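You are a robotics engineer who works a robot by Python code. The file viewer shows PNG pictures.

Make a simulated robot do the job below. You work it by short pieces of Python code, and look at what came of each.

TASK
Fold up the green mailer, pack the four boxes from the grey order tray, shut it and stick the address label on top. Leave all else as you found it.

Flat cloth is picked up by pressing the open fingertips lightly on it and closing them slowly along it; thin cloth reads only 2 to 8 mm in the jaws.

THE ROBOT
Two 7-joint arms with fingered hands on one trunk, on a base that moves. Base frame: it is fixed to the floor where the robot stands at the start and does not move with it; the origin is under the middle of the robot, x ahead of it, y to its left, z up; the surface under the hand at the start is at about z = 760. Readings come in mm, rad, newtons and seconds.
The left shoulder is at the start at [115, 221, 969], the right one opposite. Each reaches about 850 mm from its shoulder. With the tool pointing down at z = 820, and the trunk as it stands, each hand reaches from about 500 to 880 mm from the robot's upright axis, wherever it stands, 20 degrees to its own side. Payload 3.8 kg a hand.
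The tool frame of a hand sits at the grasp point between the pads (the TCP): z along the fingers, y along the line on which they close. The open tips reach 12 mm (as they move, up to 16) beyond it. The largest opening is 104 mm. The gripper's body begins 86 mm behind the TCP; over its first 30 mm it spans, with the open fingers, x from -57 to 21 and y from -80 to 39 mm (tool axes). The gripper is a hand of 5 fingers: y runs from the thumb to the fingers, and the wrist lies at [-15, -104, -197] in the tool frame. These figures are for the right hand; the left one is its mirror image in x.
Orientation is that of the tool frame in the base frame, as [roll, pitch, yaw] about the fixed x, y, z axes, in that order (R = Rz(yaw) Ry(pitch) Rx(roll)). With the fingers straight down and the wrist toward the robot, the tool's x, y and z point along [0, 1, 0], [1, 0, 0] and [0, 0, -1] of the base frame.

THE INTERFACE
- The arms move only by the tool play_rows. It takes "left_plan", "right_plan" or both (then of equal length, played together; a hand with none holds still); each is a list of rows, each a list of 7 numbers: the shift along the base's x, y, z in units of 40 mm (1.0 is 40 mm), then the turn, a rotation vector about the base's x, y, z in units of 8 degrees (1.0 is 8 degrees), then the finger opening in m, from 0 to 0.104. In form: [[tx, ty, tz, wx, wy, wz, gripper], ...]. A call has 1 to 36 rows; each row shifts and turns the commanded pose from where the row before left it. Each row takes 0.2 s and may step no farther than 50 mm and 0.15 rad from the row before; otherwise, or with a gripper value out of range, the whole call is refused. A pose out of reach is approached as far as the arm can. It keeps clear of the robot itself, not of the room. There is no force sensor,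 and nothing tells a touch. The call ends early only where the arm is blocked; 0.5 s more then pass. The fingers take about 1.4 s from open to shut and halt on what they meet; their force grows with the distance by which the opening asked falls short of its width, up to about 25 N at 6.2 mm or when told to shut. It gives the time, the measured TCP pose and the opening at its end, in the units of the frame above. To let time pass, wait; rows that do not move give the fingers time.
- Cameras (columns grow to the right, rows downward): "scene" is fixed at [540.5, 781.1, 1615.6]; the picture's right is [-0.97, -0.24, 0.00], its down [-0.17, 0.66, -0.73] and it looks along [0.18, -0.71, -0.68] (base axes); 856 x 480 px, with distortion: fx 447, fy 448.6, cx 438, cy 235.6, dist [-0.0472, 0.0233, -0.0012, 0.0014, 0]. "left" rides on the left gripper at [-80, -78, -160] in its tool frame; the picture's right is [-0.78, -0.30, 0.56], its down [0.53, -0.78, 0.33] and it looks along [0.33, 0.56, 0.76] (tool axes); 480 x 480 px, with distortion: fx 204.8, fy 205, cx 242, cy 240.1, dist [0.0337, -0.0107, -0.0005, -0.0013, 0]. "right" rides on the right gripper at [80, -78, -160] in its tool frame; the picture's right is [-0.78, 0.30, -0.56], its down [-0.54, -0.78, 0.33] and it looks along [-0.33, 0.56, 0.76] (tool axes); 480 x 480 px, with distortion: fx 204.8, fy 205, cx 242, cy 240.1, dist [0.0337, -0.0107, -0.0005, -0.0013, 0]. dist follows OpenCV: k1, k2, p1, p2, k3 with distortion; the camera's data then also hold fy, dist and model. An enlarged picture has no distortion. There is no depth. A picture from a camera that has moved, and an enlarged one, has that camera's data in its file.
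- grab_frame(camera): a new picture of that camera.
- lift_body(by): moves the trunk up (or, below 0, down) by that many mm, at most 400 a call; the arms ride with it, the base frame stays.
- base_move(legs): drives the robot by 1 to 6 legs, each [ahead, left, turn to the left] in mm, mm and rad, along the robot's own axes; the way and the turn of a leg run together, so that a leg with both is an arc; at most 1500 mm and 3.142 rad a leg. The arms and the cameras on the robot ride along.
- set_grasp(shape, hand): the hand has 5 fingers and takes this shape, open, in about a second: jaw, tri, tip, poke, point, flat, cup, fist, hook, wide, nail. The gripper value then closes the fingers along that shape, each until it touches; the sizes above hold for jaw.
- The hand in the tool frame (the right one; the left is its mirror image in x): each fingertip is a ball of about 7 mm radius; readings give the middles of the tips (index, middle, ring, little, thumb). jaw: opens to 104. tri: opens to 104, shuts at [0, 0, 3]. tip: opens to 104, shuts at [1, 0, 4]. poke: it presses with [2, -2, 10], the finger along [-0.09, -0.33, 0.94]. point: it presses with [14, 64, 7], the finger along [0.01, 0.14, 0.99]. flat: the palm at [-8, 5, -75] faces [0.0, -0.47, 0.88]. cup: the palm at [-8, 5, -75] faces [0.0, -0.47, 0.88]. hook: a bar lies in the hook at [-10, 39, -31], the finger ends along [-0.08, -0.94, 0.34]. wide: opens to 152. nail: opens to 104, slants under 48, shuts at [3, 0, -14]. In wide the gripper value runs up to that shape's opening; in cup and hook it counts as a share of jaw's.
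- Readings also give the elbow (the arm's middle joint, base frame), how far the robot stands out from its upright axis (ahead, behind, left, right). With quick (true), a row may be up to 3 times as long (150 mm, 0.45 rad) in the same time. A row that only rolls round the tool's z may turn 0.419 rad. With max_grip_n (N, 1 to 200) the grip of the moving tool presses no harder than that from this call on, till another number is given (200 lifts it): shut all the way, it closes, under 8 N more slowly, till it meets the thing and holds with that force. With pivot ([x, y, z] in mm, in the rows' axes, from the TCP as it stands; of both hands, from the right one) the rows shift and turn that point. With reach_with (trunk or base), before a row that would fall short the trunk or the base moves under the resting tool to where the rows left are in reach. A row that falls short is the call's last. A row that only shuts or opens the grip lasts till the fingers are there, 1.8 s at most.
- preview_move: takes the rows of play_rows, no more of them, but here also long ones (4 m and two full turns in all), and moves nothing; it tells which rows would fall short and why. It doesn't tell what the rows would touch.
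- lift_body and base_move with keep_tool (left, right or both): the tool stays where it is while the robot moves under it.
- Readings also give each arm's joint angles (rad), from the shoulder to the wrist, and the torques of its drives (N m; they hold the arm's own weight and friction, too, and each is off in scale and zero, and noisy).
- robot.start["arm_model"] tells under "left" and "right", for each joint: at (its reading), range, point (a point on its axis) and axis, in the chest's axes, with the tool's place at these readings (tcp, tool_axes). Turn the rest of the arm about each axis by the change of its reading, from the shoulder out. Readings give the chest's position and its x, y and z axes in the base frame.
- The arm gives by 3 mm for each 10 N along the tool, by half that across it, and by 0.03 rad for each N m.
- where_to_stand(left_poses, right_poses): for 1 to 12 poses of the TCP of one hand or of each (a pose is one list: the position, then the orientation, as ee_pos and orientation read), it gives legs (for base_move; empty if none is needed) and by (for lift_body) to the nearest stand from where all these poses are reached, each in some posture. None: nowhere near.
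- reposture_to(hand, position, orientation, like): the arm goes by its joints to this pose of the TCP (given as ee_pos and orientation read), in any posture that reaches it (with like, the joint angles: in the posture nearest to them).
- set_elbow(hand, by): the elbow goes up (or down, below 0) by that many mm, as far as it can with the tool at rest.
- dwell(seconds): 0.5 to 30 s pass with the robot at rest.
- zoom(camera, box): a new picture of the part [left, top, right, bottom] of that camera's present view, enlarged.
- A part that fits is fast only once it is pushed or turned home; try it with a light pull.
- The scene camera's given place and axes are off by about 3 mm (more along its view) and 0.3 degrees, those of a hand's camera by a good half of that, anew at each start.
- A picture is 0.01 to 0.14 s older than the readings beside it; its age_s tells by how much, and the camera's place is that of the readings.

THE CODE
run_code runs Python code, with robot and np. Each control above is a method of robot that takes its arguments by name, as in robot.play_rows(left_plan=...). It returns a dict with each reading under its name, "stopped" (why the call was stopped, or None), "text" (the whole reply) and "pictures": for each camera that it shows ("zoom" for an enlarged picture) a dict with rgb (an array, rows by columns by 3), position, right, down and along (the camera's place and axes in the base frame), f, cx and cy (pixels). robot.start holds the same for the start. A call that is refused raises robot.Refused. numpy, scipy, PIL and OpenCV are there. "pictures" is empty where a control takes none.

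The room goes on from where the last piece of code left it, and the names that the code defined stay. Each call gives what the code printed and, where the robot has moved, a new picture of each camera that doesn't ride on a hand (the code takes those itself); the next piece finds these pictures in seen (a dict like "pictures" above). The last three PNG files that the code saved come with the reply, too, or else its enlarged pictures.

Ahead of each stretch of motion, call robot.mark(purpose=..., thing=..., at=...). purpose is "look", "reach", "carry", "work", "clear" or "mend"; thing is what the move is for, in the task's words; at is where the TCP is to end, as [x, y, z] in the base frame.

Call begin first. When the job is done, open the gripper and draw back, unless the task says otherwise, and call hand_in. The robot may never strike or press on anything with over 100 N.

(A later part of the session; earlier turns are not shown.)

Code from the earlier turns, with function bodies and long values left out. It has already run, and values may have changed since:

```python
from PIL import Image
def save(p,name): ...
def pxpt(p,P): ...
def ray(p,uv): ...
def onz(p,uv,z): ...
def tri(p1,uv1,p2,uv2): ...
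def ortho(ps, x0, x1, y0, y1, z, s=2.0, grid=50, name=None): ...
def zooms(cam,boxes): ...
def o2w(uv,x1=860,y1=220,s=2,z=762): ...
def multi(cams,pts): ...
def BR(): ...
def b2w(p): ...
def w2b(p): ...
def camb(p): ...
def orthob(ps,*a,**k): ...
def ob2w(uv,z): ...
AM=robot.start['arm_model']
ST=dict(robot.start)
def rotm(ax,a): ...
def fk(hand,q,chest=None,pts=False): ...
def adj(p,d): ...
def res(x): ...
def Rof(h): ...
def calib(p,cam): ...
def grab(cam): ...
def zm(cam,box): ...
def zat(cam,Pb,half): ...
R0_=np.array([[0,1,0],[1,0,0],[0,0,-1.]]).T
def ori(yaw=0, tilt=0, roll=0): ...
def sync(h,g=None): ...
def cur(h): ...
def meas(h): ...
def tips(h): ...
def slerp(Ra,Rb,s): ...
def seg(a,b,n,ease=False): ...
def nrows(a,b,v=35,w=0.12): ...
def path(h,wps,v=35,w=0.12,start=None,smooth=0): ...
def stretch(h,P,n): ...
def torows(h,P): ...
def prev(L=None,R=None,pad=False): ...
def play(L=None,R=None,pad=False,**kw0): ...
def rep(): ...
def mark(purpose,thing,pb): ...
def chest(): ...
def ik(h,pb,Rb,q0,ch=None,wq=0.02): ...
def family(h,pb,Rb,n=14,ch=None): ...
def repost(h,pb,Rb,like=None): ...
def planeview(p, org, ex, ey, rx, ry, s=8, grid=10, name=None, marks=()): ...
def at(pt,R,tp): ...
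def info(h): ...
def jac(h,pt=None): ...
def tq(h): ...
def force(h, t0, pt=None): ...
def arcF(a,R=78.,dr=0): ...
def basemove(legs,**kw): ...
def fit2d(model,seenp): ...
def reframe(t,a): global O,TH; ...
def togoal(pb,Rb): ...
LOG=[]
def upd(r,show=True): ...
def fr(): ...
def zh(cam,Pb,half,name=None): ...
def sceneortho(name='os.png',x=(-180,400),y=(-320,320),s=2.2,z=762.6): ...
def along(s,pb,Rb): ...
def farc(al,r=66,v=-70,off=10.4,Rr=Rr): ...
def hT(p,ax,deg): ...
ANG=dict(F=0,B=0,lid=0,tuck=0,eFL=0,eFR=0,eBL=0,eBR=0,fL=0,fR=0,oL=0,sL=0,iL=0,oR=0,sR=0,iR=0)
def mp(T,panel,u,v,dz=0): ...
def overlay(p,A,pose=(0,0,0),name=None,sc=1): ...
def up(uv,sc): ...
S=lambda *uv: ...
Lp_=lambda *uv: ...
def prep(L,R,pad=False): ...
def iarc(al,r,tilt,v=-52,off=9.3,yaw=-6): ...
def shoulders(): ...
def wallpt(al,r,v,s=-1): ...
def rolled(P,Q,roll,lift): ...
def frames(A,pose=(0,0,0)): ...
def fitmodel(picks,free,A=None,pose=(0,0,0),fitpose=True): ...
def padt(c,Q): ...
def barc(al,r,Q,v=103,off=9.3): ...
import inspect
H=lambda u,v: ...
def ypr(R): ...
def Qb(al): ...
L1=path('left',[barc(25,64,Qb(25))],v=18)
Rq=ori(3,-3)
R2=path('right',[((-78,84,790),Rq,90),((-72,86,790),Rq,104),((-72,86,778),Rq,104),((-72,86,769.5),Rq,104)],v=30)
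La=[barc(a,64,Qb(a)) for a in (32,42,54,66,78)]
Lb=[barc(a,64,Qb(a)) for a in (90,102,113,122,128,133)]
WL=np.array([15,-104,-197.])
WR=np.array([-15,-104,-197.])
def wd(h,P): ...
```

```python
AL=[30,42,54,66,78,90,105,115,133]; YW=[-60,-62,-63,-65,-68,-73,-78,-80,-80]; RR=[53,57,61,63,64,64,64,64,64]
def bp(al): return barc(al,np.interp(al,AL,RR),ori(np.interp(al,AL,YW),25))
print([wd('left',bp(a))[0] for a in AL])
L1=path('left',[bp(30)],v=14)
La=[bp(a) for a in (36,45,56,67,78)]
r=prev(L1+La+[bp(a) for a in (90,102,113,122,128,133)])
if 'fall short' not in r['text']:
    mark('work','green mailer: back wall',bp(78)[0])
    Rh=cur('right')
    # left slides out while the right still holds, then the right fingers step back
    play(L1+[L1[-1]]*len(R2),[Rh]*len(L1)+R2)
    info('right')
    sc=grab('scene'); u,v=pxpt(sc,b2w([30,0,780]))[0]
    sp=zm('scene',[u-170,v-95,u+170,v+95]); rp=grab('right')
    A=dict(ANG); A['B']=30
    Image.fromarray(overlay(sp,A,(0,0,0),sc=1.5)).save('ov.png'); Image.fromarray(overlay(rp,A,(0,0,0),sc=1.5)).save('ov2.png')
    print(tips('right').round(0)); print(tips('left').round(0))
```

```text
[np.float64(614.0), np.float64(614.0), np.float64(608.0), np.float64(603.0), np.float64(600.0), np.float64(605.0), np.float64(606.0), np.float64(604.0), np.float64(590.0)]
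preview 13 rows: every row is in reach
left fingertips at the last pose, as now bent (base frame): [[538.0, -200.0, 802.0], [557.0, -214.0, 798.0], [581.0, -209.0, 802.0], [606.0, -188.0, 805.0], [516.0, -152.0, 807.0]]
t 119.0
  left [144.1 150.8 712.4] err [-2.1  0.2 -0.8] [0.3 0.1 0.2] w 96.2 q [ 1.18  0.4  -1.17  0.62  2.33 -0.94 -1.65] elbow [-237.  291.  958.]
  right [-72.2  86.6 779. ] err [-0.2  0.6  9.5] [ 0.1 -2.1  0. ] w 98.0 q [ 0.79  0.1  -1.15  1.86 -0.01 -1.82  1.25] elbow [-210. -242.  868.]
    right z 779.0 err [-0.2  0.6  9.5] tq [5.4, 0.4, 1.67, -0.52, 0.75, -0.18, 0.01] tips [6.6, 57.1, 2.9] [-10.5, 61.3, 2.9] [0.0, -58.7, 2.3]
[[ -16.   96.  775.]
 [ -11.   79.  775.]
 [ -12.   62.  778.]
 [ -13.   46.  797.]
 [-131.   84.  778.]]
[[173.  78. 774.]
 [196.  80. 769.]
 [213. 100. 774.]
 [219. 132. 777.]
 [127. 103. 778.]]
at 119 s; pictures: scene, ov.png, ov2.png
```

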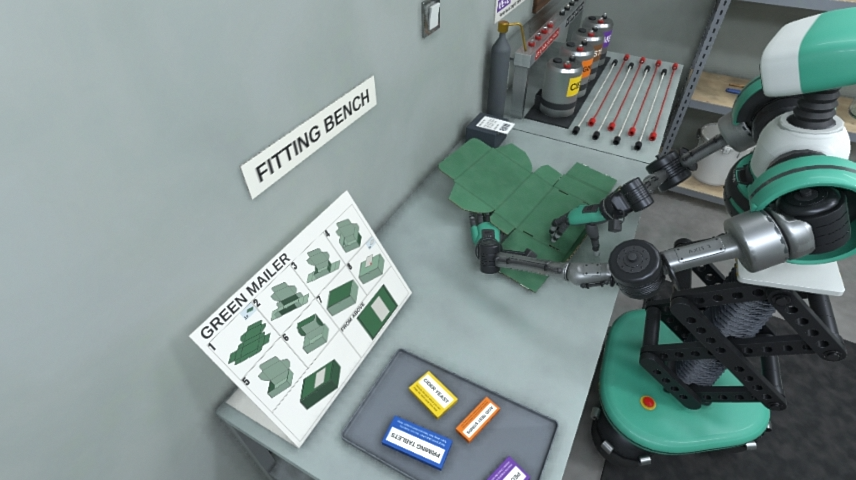

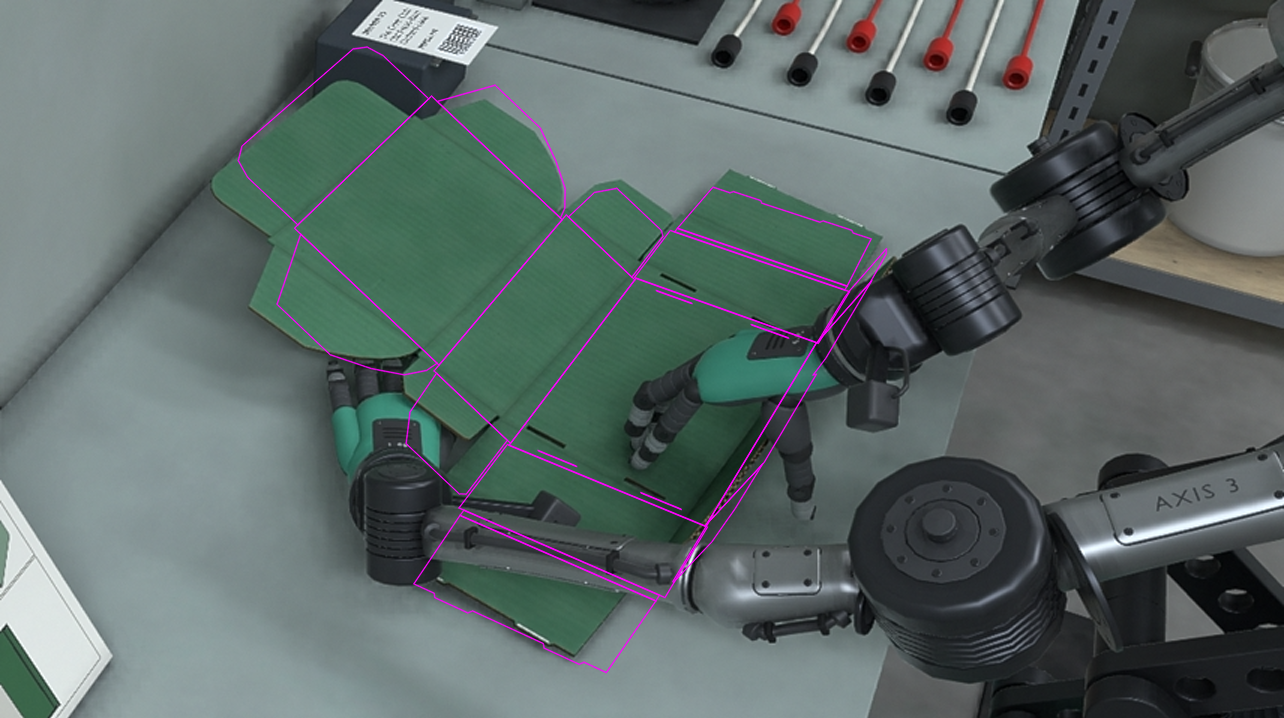

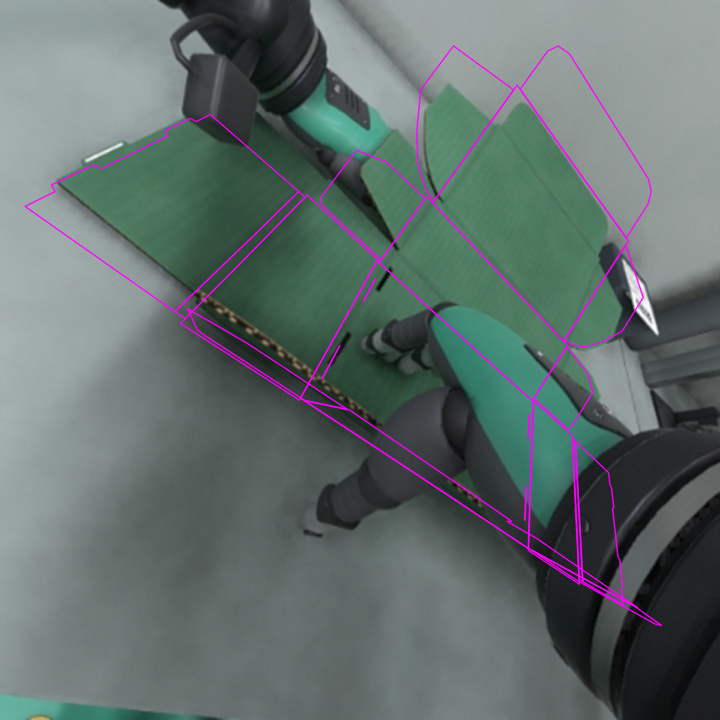

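```python
lp=grab('left')
picks=[(sp,S(661,274),'floor',56,-114),(sp,S(696,291),'floor',25,-114),(sp,S(752,318),'floor',-25,-114),(sp,S(528,429),'floor',56,114),(sp,S(565,447),'floor',25,114),(sp,S(626,479),'floor',-25,114),(sp,S(665,499),'floor',-56,114),
(sp,S(729,169),'iR',70.7,-281.3),(sp,S(882,236),'iR',-70.7,-281.3),(sp,S(575,656),'iL',-70.7,281.3),
(rp,S(391,269),'floor',56,114),(rp,S(378,290),'floor',25,114),(rp,S(349,334),'floor',-25,114),(rp,S(57,183),'iL',-70.7,281.3),
(sp,S(279,240),'lid',304,108),(sp,S(417,113),'lid',304,-108),(rp,S(500,126),'lid',304,108),(rp,S(441,198),'B',155,112),(rp,S(195,292),'eFL',-136.5,190)]
A,ps=fitmodel(picks,['B','lid','F','oL','oR'],pose=(15,-8,-3,6,0,-5))
Image.fromarray(overlay(sp,A,ps,sc=1.5)).save('ov.png'); Image.fromarray(overlay(lp,A,ps,sc=2)).save('ov2.png')
T=frames(A,ps)
for k,u,v in [('floor',-76.5,120),('floor',76.5,120),('floor',76.5,-120),('floor',-76.5,-120),('B',155,118)]: print(k,u,v,mp(T,k,u,v).round(0))
Ti=np.linalg.inv(T['B']); print('left tips in B frame',[(Ti@np.append(t,1))[:3].round(0)-[76.5,0,761.6] for t in tips('left')])
```

```text
pose [ 5.7 -3.1 -3.1  7.1 -0.7 -4.2] {'B': 17.8, 'lid': -7.3, 'F': 68.6, 'oL': 0.9, 'oR': 1.1} res [1.1 0.2 1.1 0.6 1.2 1.  1.  1.1 1.1 1.1 0.1 1.2 1.3 2.  5.6 1.3 2.1 3.1
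 0.3]
floor -76.5 120 [-64. 121. 762.]
floor 76.5 120 [ 88. 113. 773.]
floor 76.5 -120 [  76. -127.  775.]
floor -76.5 -120 [ -77. -119.  764.]
B 155 118 [161. 107. 803.]
left tips in B frame [array([ 79.5,  90. , -32.6]), array([100.5,  93. , -45.6]), array([115.5, 114. , -46.6]), array([121.5, 146. , -44.6]), array([ 37.5, 112. ,  -9.6])]
at 121 s; pictures: ov.png, ov2.png
```

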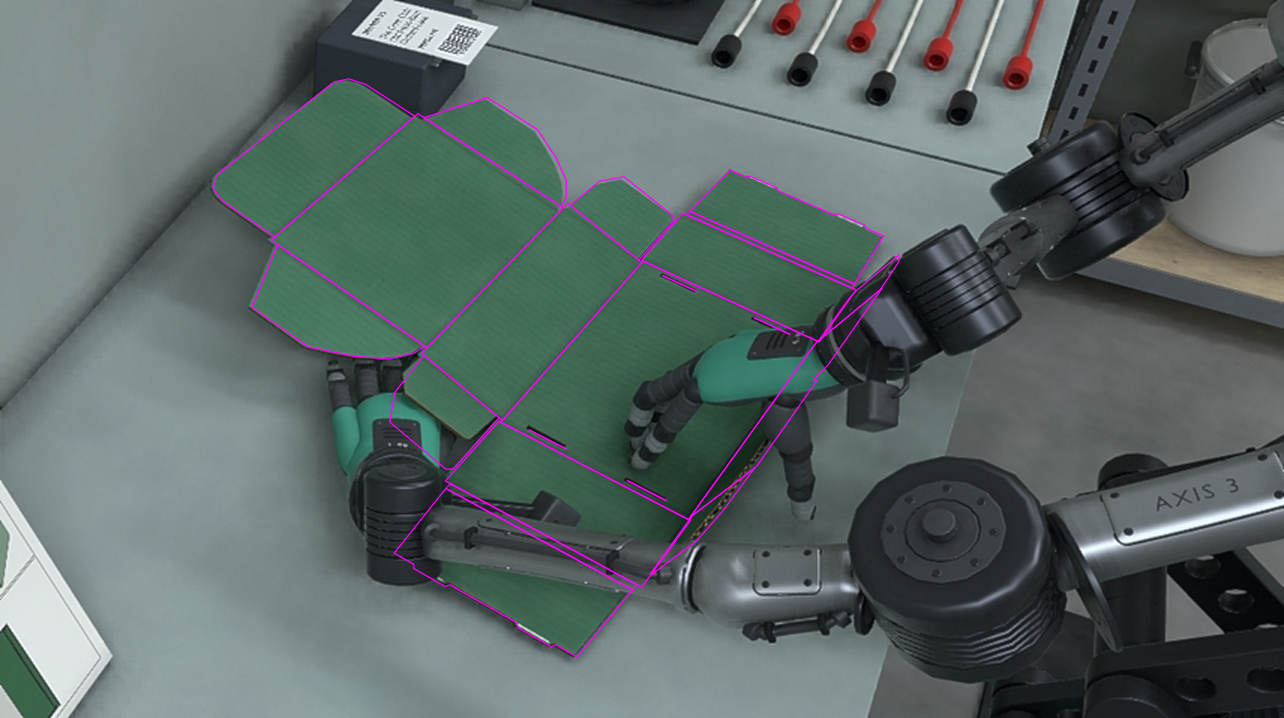

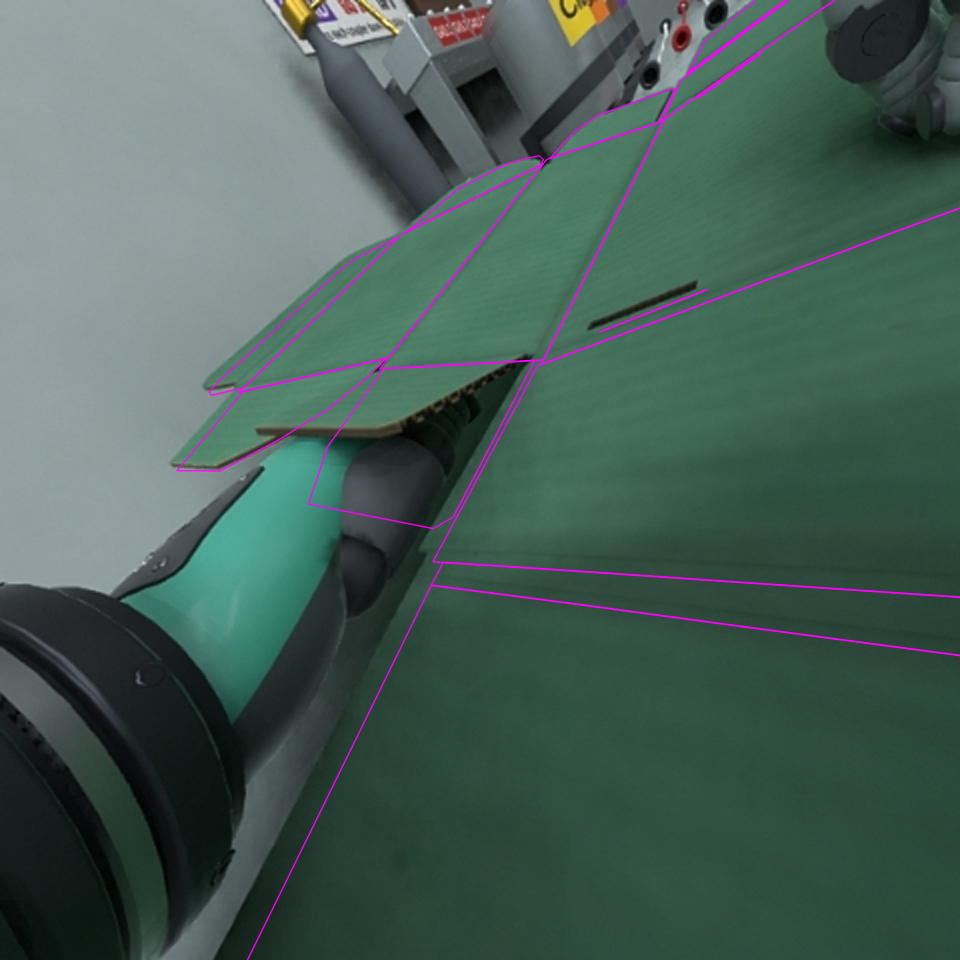

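```python
reframe((6.0,-3.1),np.radians(-3.1))
print(tips('left').round(0),tips('right').round(0),cur('right')[0],ypr(cur('left')[1]))
AL=[38,48,58,68,78,90,105,115,133]; YW=[-57,-57,-59,-62,-66,-71,-77,-80,-80]; RR=[45,52,58,62,64,64,64,64,64]
print([wd('left',bp(a))[0] for a in AL])
La=[bp(a) for a in (38,48,58,68,78,90)]
r=prev(La+[bp(a) for a in (102,113,122,128,133)])
if 'fall short' not in r['text']:
    mark('work','green mailer: back wall',bp(90)[0])
    Rh=cur('right'); Rh=(Rh[0]+[0,0,-3],Rh[1],Rh[2])
    play(La,[Rh]*len(La))
    info('right')
    sc=grab('scene'); u,v=pxpt(sc,b2w([20,0,830]))[0]
    sp=zm('scene',[u-170,v-95,u+170,v+95]); rp=grab('right')
    A=dict(ANG); A['B']=90
    Image.fromarray(overlay(sp,A,(0,0,0),sc=1.5)).save('ov.png'); Image.fromarray(overlay(rp,A,(0,0,0),sc=1.5)).save('ov2.png')
    print(tips('right').round(0)); print(tips('left').round(0))
```

```text
frame [ 445.4 -241.6    0. ] -21.8 edge [array([-203.,  -41.,  760.]), array([-248.,  256.,  760.])]
[[162.  90. 774.]
 [186.  93. 769.]
 [201. 114. 774.]
 [205. 146. 777.]
 [115. 112. 778.]] [[ -27.   98.  775.]
 [ -21.   81.  775.]
 [ -21.   64.  778.]
 [ -21.   48.  797.]
 [-141.   79.  778.]] [-82.70428252  84.75146991 769.5       ] [-56.9  25.    0. ]
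[np.float64(613.0), np.float64(608.0), np.float64(608.0), np.float64(609.0), np.float64(612.0), np.float64(617.0), np.float64(622.0), np.float64(623.0), np.float64(610.0)]
preview 11 rows: every row is in reach
left fingertips at the last pose, as now bent (base frame): [[543.0, -210.0, 802.0], [563.0, -224.0, 795.0], [587.0, -221.0, 802.0], [614.0, -202.0, 805.0], [523.0, -160.0, 806.0]]
t 124.8
  left [114.9 145.  760.4] err [ 1.2 -1.   1.6] [-0.  -0.1  0.2] w 0.0 q [ 1.27  0.38 -1.17  0.61  2.29 -1.18 -1.66] elbow [-245.  281.  980.]
  right [-81.   83.2 776.2] err [ 1.7 -1.5  9.7] [ 0.1 -2.7 -0.4] w 97.9 q [ 0.79  0.1  -1.16  1.85 -0.03 -1.81  1.25] elbow [-202. -251.  868.]
    right z 776.2 err [ 1.7 -1.5  9.7] tq [4.9, -0.65, 1.23, 0.17, 1.17, 0.46, -0.03] tips [6.6, 57.1, 2.9] [-8.4, 58.4, 5.9] [-0.2, -60.0, 0.8]
[[ -25.   95.  773.]
 [ -22.   81.  770.]
 [ -19.   61.  776.]
 [ -20.   46.  795.]
 [-141.   77.  776.]]
[[130.  69. 823.]
 [153.  66. 818.]
 [172.  82. 822.]
 [184. 112. 826.]
 [ 91. 102. 831.]]
at 125 s; pictures: scene, ov.png, ov2.png
```

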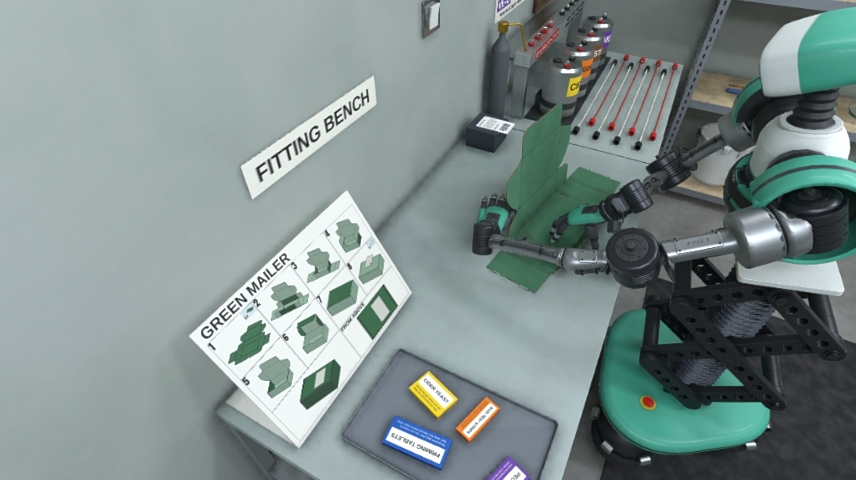

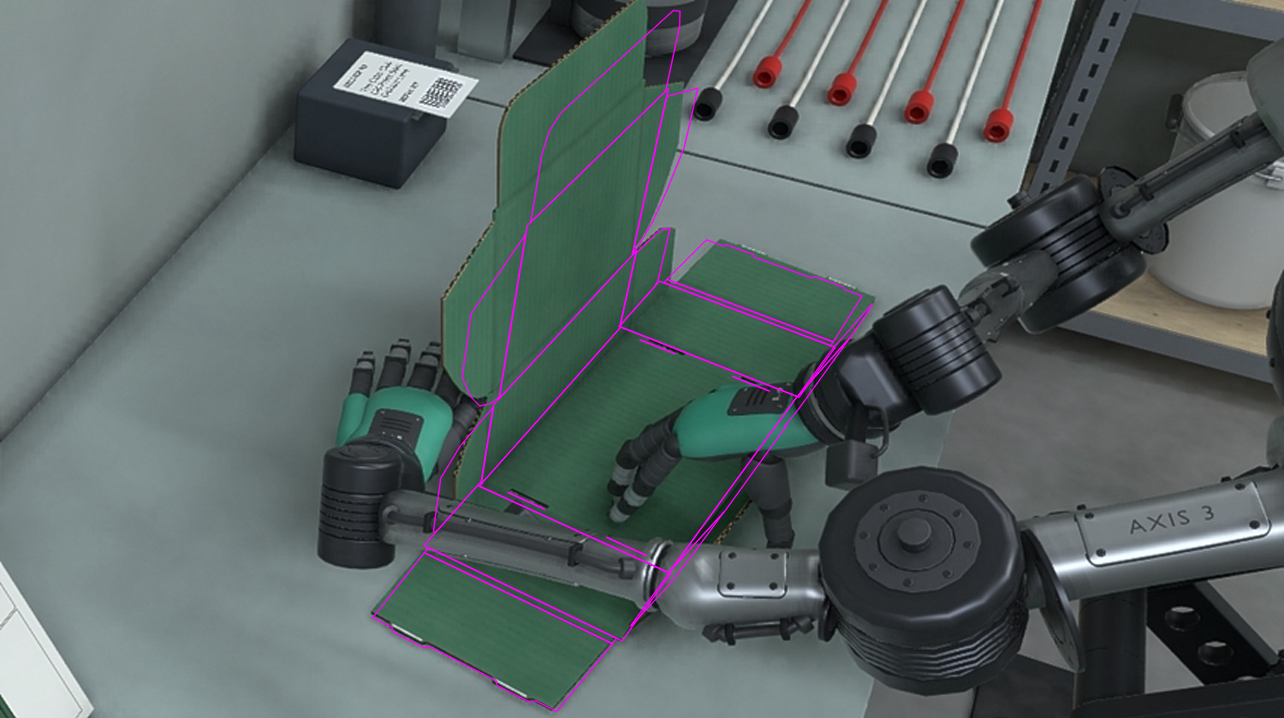

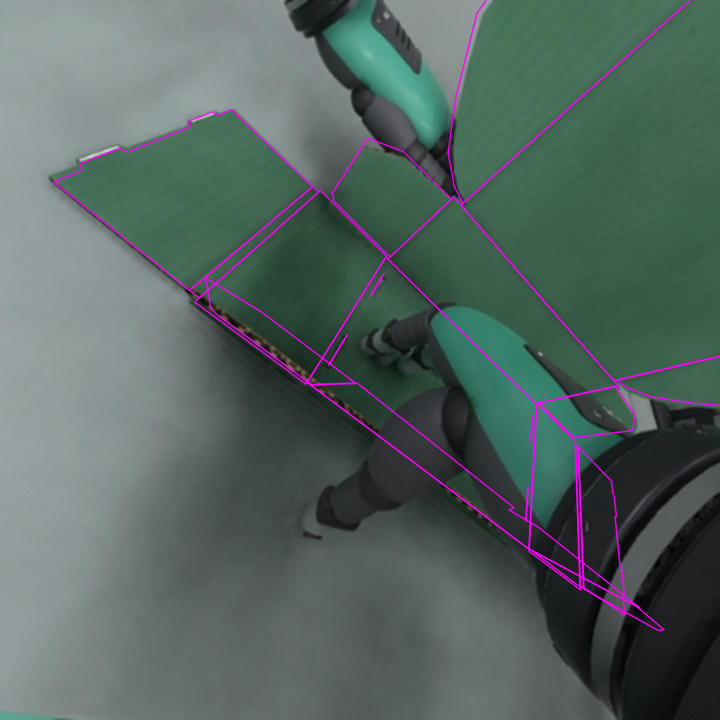

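```python
RR=[45,52,58,62,64,64,61,60,60]
La=[bp(a) for a in (101,112,122,130,135)]
mark('work','green mailer: back wall',La[-1][0])
play(La,None)
sc=grab('scene'); u,v=pxpt(sc,b2w([20,0,830]))[0]
sp=zm('scene',[u-170,v-95,u+170,v+95]); rp=grab('right'); lp=grab('left')
A=dict(ANG); A['B']=132
Image.fromarray(overlay(sp,A,(0,0,0),sc=1.5)).save('ov.png'); Image.fromarray(np.hstack([overlay(lp,A,(0,0,0),sc=1.5),overlay(rp,A,(0,0,0),sc=1.5)])).save('ov2.png')
print(tips('right').round(0)); print(tips('left').round(0))
```

```text
t 126.4
  left [ 74.3 139.9 747.6] err [-0.6 -1.3  3.8] [-0.1  0.3  0.5] w 96.1 q [ 1.25  0.42 -1.22  0.66  2.31 -1.29 -1.74] elbow [-252.  288.  976.]
  right [-81.8  85.9 775.5] err [0.9 1.1 9. ] [ 0.2 -2.2  0.1] w 97.0 q [ 0.79  0.1  -1.15  1.85 -0.01 -1.8   1.25] elbow [-203. -251.  867.]
[[ -26.   99.  772.]
 [ -22.   82.  771.]
 [ -20.   64.  774.]
 [ -20.   49.  794.]
 [-141.   79.  776.]]
[[ 77.  63. 811.]
 [100.  56. 805.]
 [122.  69. 809.]
 [138.  97. 812.]
 [ 37. 103. 813.]]
at 127 s; pictures: scene, ov.png, ov2.png
```

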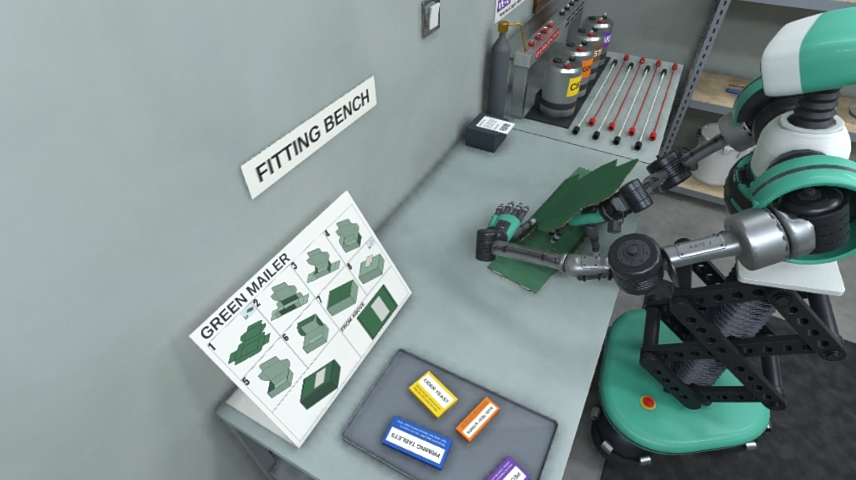

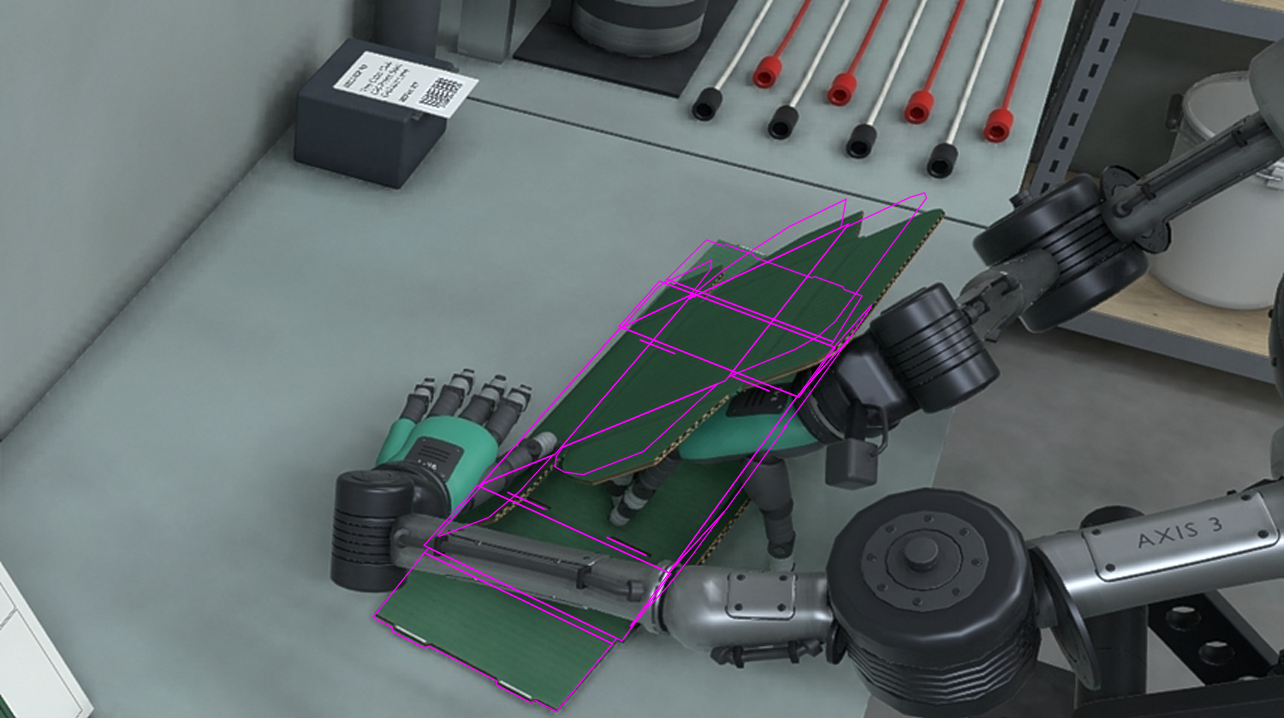

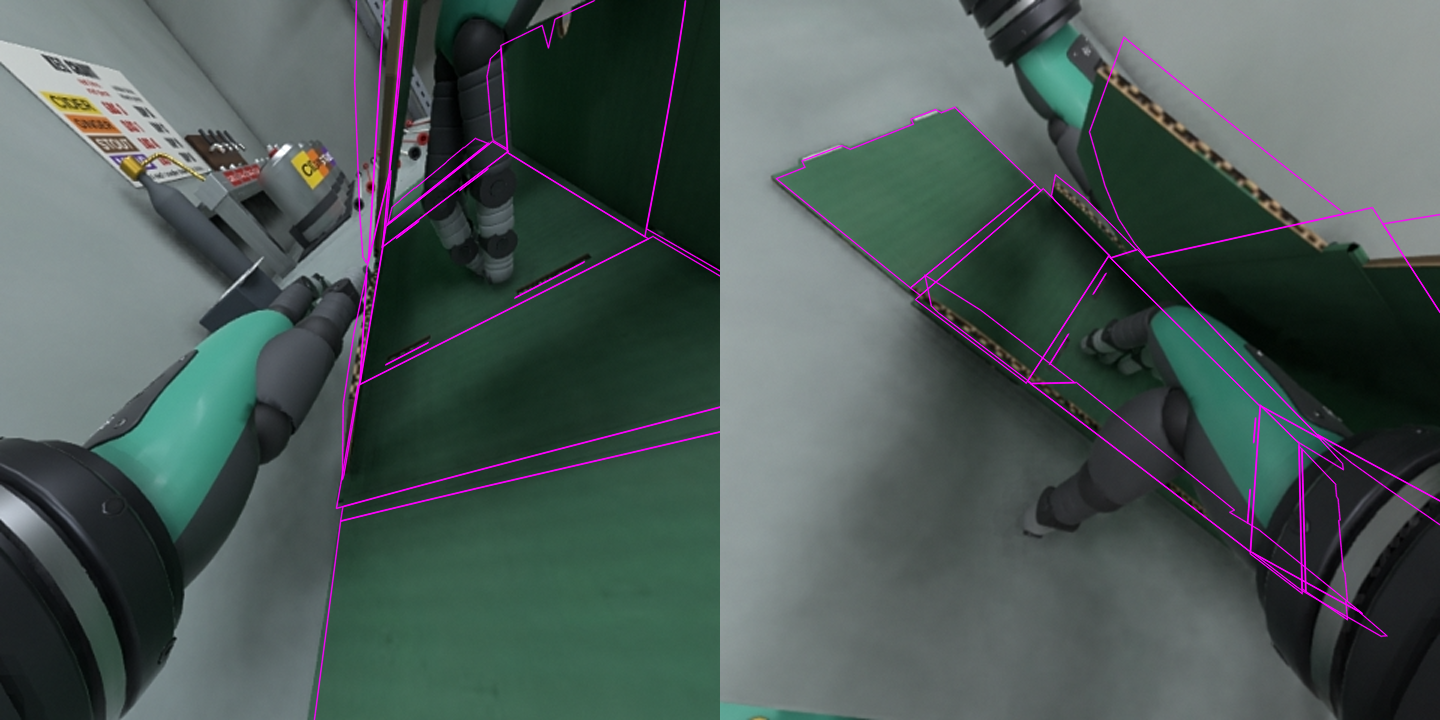

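```python
def lt(): return np.array(ST['left_fingertips'][4]), (meas('left')[0]-cur('left')[0]).round(1), ST['left_joint torques']
print(lt())
robot.mark(purpose='work',thing='green mailer: back wall',at=[float(x) for x in b2w(cur('left')[0]).round(1)])
r=robot.dwell(seconds=4); upd(r,show=False)
print(lt())
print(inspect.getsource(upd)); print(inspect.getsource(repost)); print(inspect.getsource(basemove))
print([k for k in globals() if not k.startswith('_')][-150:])
```

```text
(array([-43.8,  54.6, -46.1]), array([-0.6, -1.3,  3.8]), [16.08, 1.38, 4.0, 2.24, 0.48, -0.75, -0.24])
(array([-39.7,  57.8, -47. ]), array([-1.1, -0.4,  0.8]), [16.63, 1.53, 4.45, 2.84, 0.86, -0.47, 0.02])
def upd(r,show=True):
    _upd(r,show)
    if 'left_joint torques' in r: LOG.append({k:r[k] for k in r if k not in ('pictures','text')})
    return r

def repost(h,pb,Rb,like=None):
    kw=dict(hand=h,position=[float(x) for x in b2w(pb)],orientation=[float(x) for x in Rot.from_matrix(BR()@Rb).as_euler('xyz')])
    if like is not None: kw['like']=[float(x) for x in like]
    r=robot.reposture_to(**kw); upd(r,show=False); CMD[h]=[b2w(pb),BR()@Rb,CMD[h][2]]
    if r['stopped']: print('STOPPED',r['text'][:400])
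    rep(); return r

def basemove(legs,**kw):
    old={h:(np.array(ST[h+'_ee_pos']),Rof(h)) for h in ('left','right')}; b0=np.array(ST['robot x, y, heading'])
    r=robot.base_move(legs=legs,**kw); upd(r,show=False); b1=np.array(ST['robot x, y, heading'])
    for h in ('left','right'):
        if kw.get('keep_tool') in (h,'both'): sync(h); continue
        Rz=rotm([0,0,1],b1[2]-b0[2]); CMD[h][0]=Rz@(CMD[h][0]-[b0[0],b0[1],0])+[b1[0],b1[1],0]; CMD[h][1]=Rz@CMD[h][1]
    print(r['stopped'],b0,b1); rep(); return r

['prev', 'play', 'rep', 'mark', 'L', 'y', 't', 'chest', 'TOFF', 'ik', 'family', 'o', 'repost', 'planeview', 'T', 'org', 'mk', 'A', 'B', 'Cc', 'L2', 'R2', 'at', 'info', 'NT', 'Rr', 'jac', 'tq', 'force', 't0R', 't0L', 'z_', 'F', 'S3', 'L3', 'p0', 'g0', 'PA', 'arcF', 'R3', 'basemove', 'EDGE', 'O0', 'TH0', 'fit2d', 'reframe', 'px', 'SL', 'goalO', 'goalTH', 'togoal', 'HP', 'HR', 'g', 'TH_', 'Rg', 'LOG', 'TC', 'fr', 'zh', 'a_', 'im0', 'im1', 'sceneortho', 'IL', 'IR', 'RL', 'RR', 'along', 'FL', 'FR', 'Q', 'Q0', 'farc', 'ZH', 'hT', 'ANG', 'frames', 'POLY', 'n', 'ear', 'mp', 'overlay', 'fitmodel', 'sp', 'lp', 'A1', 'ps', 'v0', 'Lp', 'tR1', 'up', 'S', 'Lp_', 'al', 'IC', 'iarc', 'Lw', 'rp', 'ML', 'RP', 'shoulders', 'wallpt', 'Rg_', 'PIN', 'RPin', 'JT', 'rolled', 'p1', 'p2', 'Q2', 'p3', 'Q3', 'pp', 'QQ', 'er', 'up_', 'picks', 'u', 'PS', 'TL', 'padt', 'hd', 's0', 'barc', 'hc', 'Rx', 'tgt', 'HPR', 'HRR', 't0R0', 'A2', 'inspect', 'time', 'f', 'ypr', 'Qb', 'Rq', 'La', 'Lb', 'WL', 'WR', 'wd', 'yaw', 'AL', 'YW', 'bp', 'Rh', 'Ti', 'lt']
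at 131 s; pictures: scene
```

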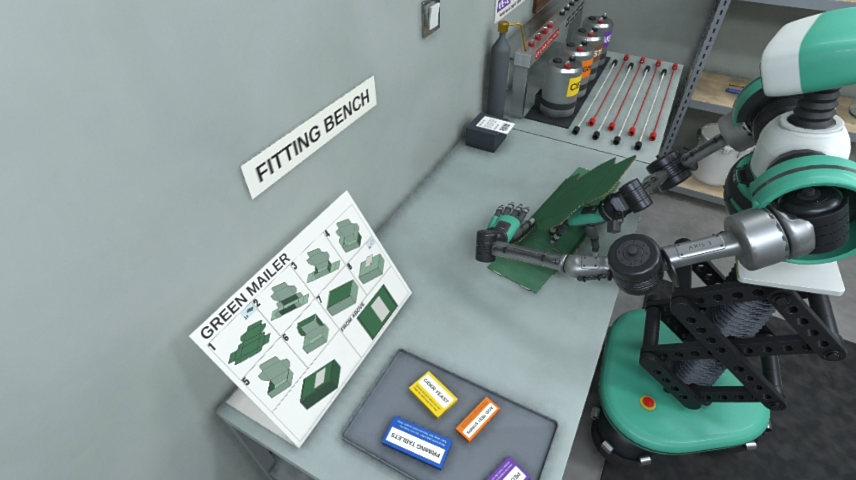

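```python
u,v=pxpt(sc,b2w([20,0,830]))[0]
sp=zm('scene',[u-170,v-95,u+170,v+95]); rp=grab('right'); lp=grab('left')
A=dict(ANG); A['B']=132
Image.fromarray(overlay(sp,A,(0,0,0),sc=1.5)).save('ov.png'); Image.fromarray(np.hstack([overlay(lp,A,(0,0,0),sc=1.5),overlay(rp,A,(0,0,0),sc=1.5)])).save('ov2.png')
print(tips('right').round(0)); print(tips('left').round(1)); info('right')
for l in LOG[-4:]: print(l['left_fingertips'],l['left_width'],l['left_joint torques'])
```

```text
[[ -27.  100.  772.]
 [ -22.   82.  772.]
 [ -21.   66.  774.]
 [ -21.   50.  794.]
 [-141.   80.  775.]]
[[ 75.8  63.5 807.5]
 [ 99.1  56.5 801.5]
 [121.3  69.7 806.1]
 [137.8  97.7 809.4]
 [ 40.9 101.7 811.8]]
    right z 775.4 err [0.  2.  8.9] tq [5.54, -0.43, 1.45, 0.53, 0.87, -0.99, 0.0] tips [6.6, 57.1, 2.9] [-11.4, 59.6, 2.5] [-0.4, -58.9, 1.5]
[[-11.6, 95.5, -23.6], [9.6, 103.3, -14.7], [33.7, 97.1, -22.8], [54.9, 76.2, -36.3], [-39.1, 57.2, -46.4]] 96.2 [21.08, 0.2, 6.98, 5.08, 2.11, -0.74, 0.13]
[[-10.6, 96.2, -24.0], [9.6, 103.3, -14.7], [33.7, 97.1, -22.8], [54.9, 76.2, -36.3], [-36.2, 59.6, -50.2]] 0.0 [19.09, 0.13, 4.99, 3.19, 1.36, -0.95, -0.03]
[[-12.1, 95.8, -24.7], [9.6, 103.3, -14.7], [33.7, 97.1, -22.8], [54.9, 76.2, -36.3], [-43.8, 54.6, -46.1]] 96.1 [16.08, 1.38, 4.0, 2.24, 0.48, -0.75, -0.24]
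[[-12.1, 95.8, -24.7], [9.6, 103.3, -14.7], [33.7, 97.1, -22.8], [54.9, 76.2, -36.3], [-39.7, 57.8, -47.0]] 96.1 [16.63, 1.53, 4.45, 2.84, 0.86, -0.47, 0.02]
at 133 s; pictures: ov.png, ov2.png
```

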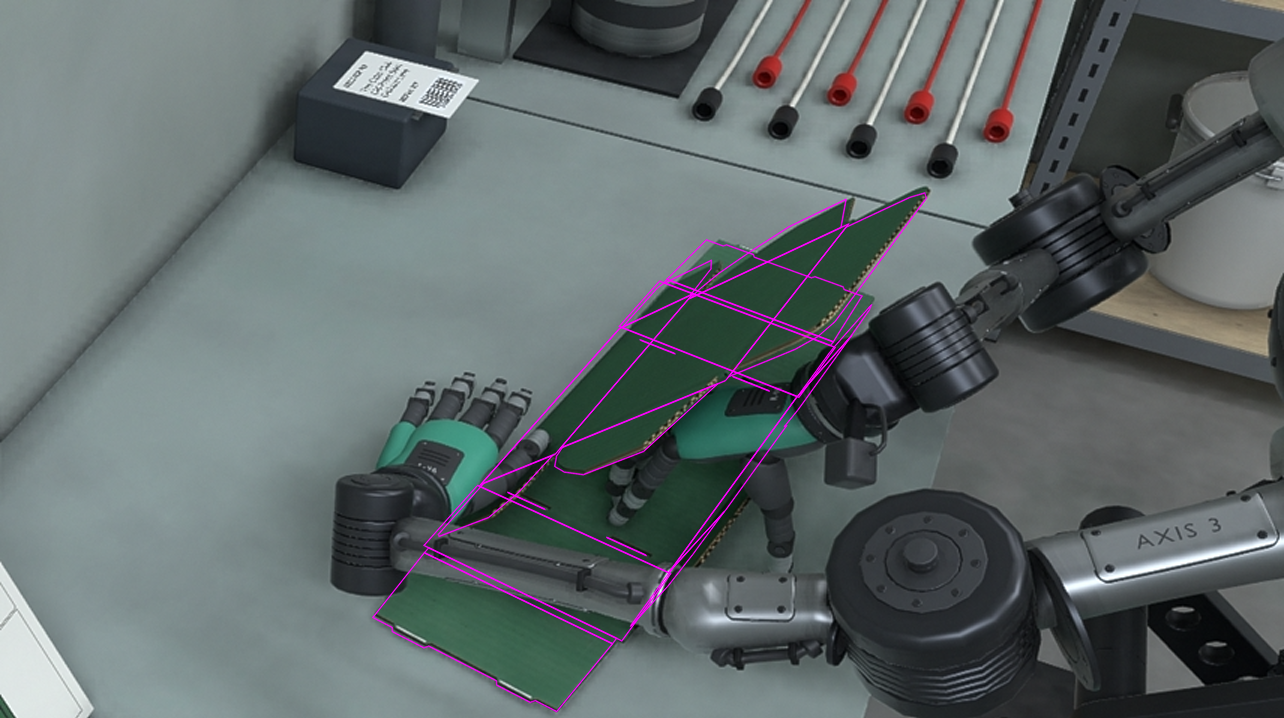

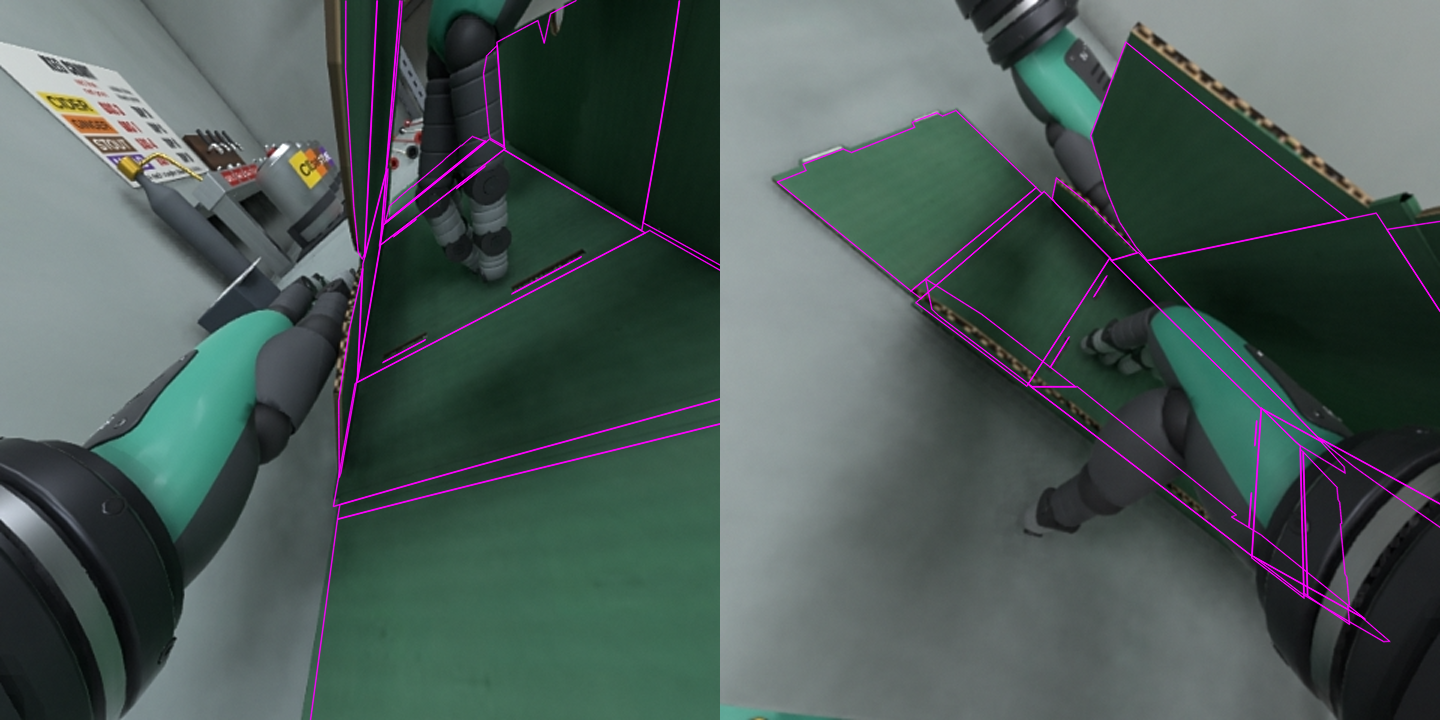

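```python
Qe=ori(-57,25)
La=[bp(a) for a in (120,103,86,70,58)]
La+=path('left',[padt([121,128,807],Qe),padt([117,156,808],Qe)],v=30,start=La[-1])
print([wd('left',p)[0] for p in La])
r=prev(La)
if 'fall short' not in r['text']:
    mark('reach','green mailer: back left ear',La[-1][0])
    play(La,None)
    sc=grab('scene'); u,v=pxpt(sc,b2w([50,0,840]))[0]
    sp=zm('scene',[u-170,v-95,u+170,v+95]); rp=grab('right'); lp=grab('left')
    A=dict(ANG); A['B']=62; A['eBL']=25
    Image.fromarray(overlay(sp,A,(0,0,0),sc=1.5)).save('ov.png'); Image.fromarray(np.hstack([overlay(lp,A,(0,0,0),sc=1.5),overlay(rp,A,(0,0,0),sc=1.5)])).save('ov2.png')
    print(tips('left').round(0))
```

```text
[np.float64(623.0), np.float64(624.0), np.float64(617.0), np.float64(611.0), np.float64(609.0), np.float64(614.0), np.float64(618.0)]
preview 7 rows: every row is in reach
left fingertips at the last pose, as now bent (base frame): [[653.0, -179.0, 797.0], [676.0, -185.0, 791.0], [697.0, -172.0, 795.0], [714.0, -143.0, 798.0], [620.0, -141.0, 801.0]]
t 136.6
  left [130.2 203.5 741.3] err [-3.5 -1.   0.1] [-0.   0.1 -0.1] w 96.1 q [ 1.24  0.44 -1.17  0.56  2.35 -1.05 -1.66] elbow [-257.  293.  977.]
  right [-82.8  86.8 775.7] err [-0.1  2.1  9.2] [ 0.2 -2.2  0.4] w 96.1 q [ 0.79  0.1  -1.15  1.85 -0.01 -1.8   1.25] elbow [-205. -253.  869.]
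[[162. 133. 804.]
 [186. 135. 798.]
 [201. 156. 803.]
 [206. 188. 806.]
 [114. 155. 808.]]
at 137 s; pictures: scene, ov.png, ov2.png
```

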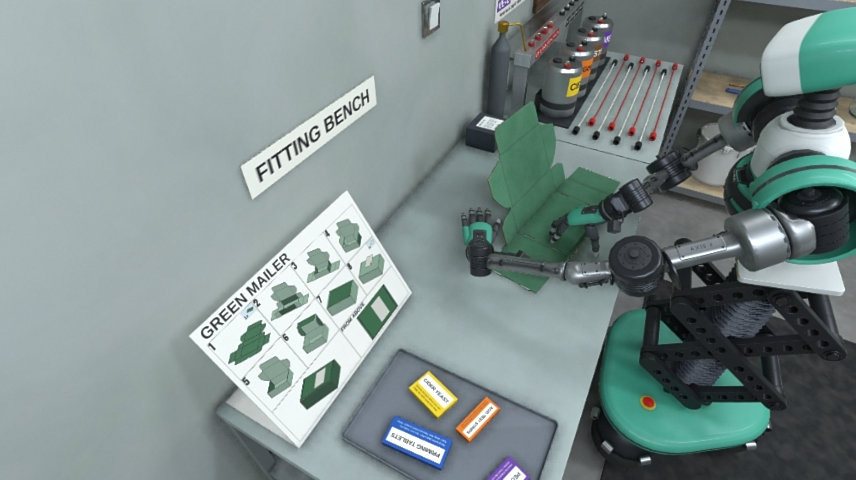

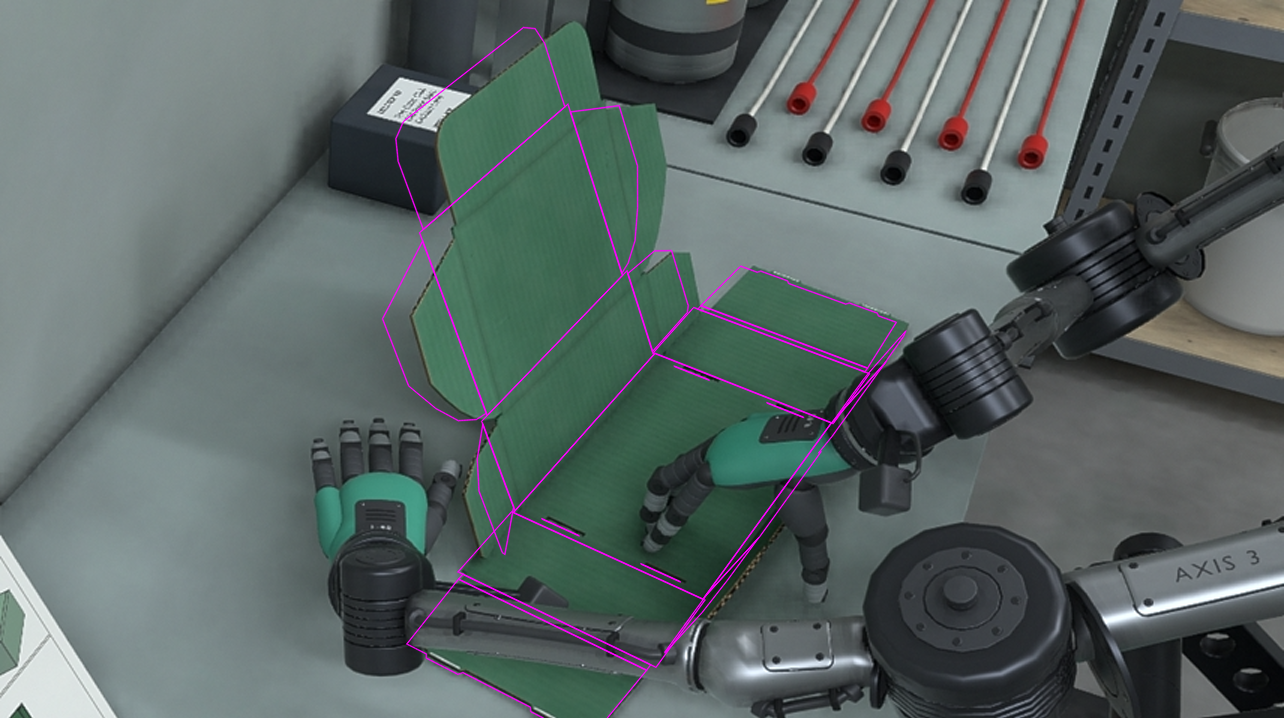

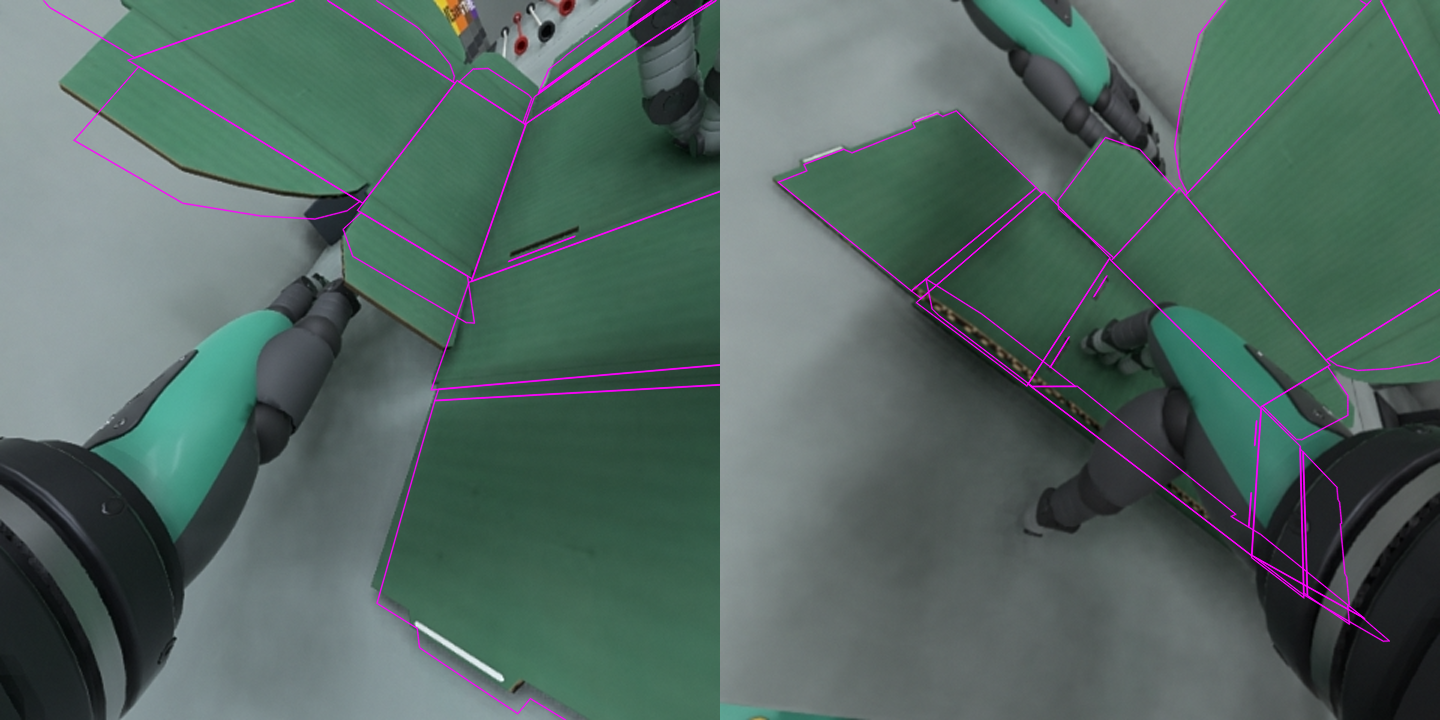

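```python
Rr_=lambda u,v: up((u-720,v),1.5)
picks=[(sp,S(682,366),'floor',56,-114),(sp,S(718,380),'floor',25,-114),(sp,S(548,518),'floor',56,114),(sp,S(585,535),'floor',25,114),(sp,S(646,565),'floor',-25,114),(sp,S(685,583),'floor',-56,114),
(sp,S(752,265),'iR',70.7,-281.3),(sp,S(907,323),'iR',-70.7,-281.3),(lp,S(372,586),'iL',70.7,281.3),(rp,Rr_(772,178),'iL',-70.7,281.3),(lp,S(511,255),'floor',56,114),(lp,S(578,229),'floor',25,114),
(sp,S(454,228),'lid',304,108),(sp,S(604,100),'lid',304,-108),(sp,S(654,104),'fR',273,-178),(sp,S(412,316),'fL',273,178),(lp,S(60,86),'fL',273,178),(lp,S(183,168),'fL',220,178),(lp,S(369,184),'B',155,112),(sp,S(499,415),'B',155,112),
(sp,S(690,254),'eBR',136.5,-190),(lp,S(344,282),'eBL',136.5,190),(lp,S(446,346),'eBL',84,190),(sp,S(465,494),'eBL',136.5,190),(sp,S(482,556),'eBL',84,190)]
A=dict(ANG); A['B']=68; A['eBL']=15
A,ps=fitmodel(picks,['B','lid','eBL','eBR','fL','fR'],A=A,pose=(0,0,0))
Image.fromarray(overlay(sp,A,ps,sc=1.5)).save('ov.png')
```

```text
pose [-4.6 -2.  -1. ] {'B': 67.4, 'lid': 0.7, 'eBL': 9.6, 'eBR': 1.8, 'fL': -0.3, 'fR': 1.4} res [0.9 1.1 1.3 1.3 1.4 1.1 2.4 2.  2.7 3.  1.5 1.6 0.9 1.2 0.9 1.  1.1 0.6
 2.2 0.5 2.5 1.4 0.8 0.7 0.2]
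at 137 s; pictures: ov.png
```

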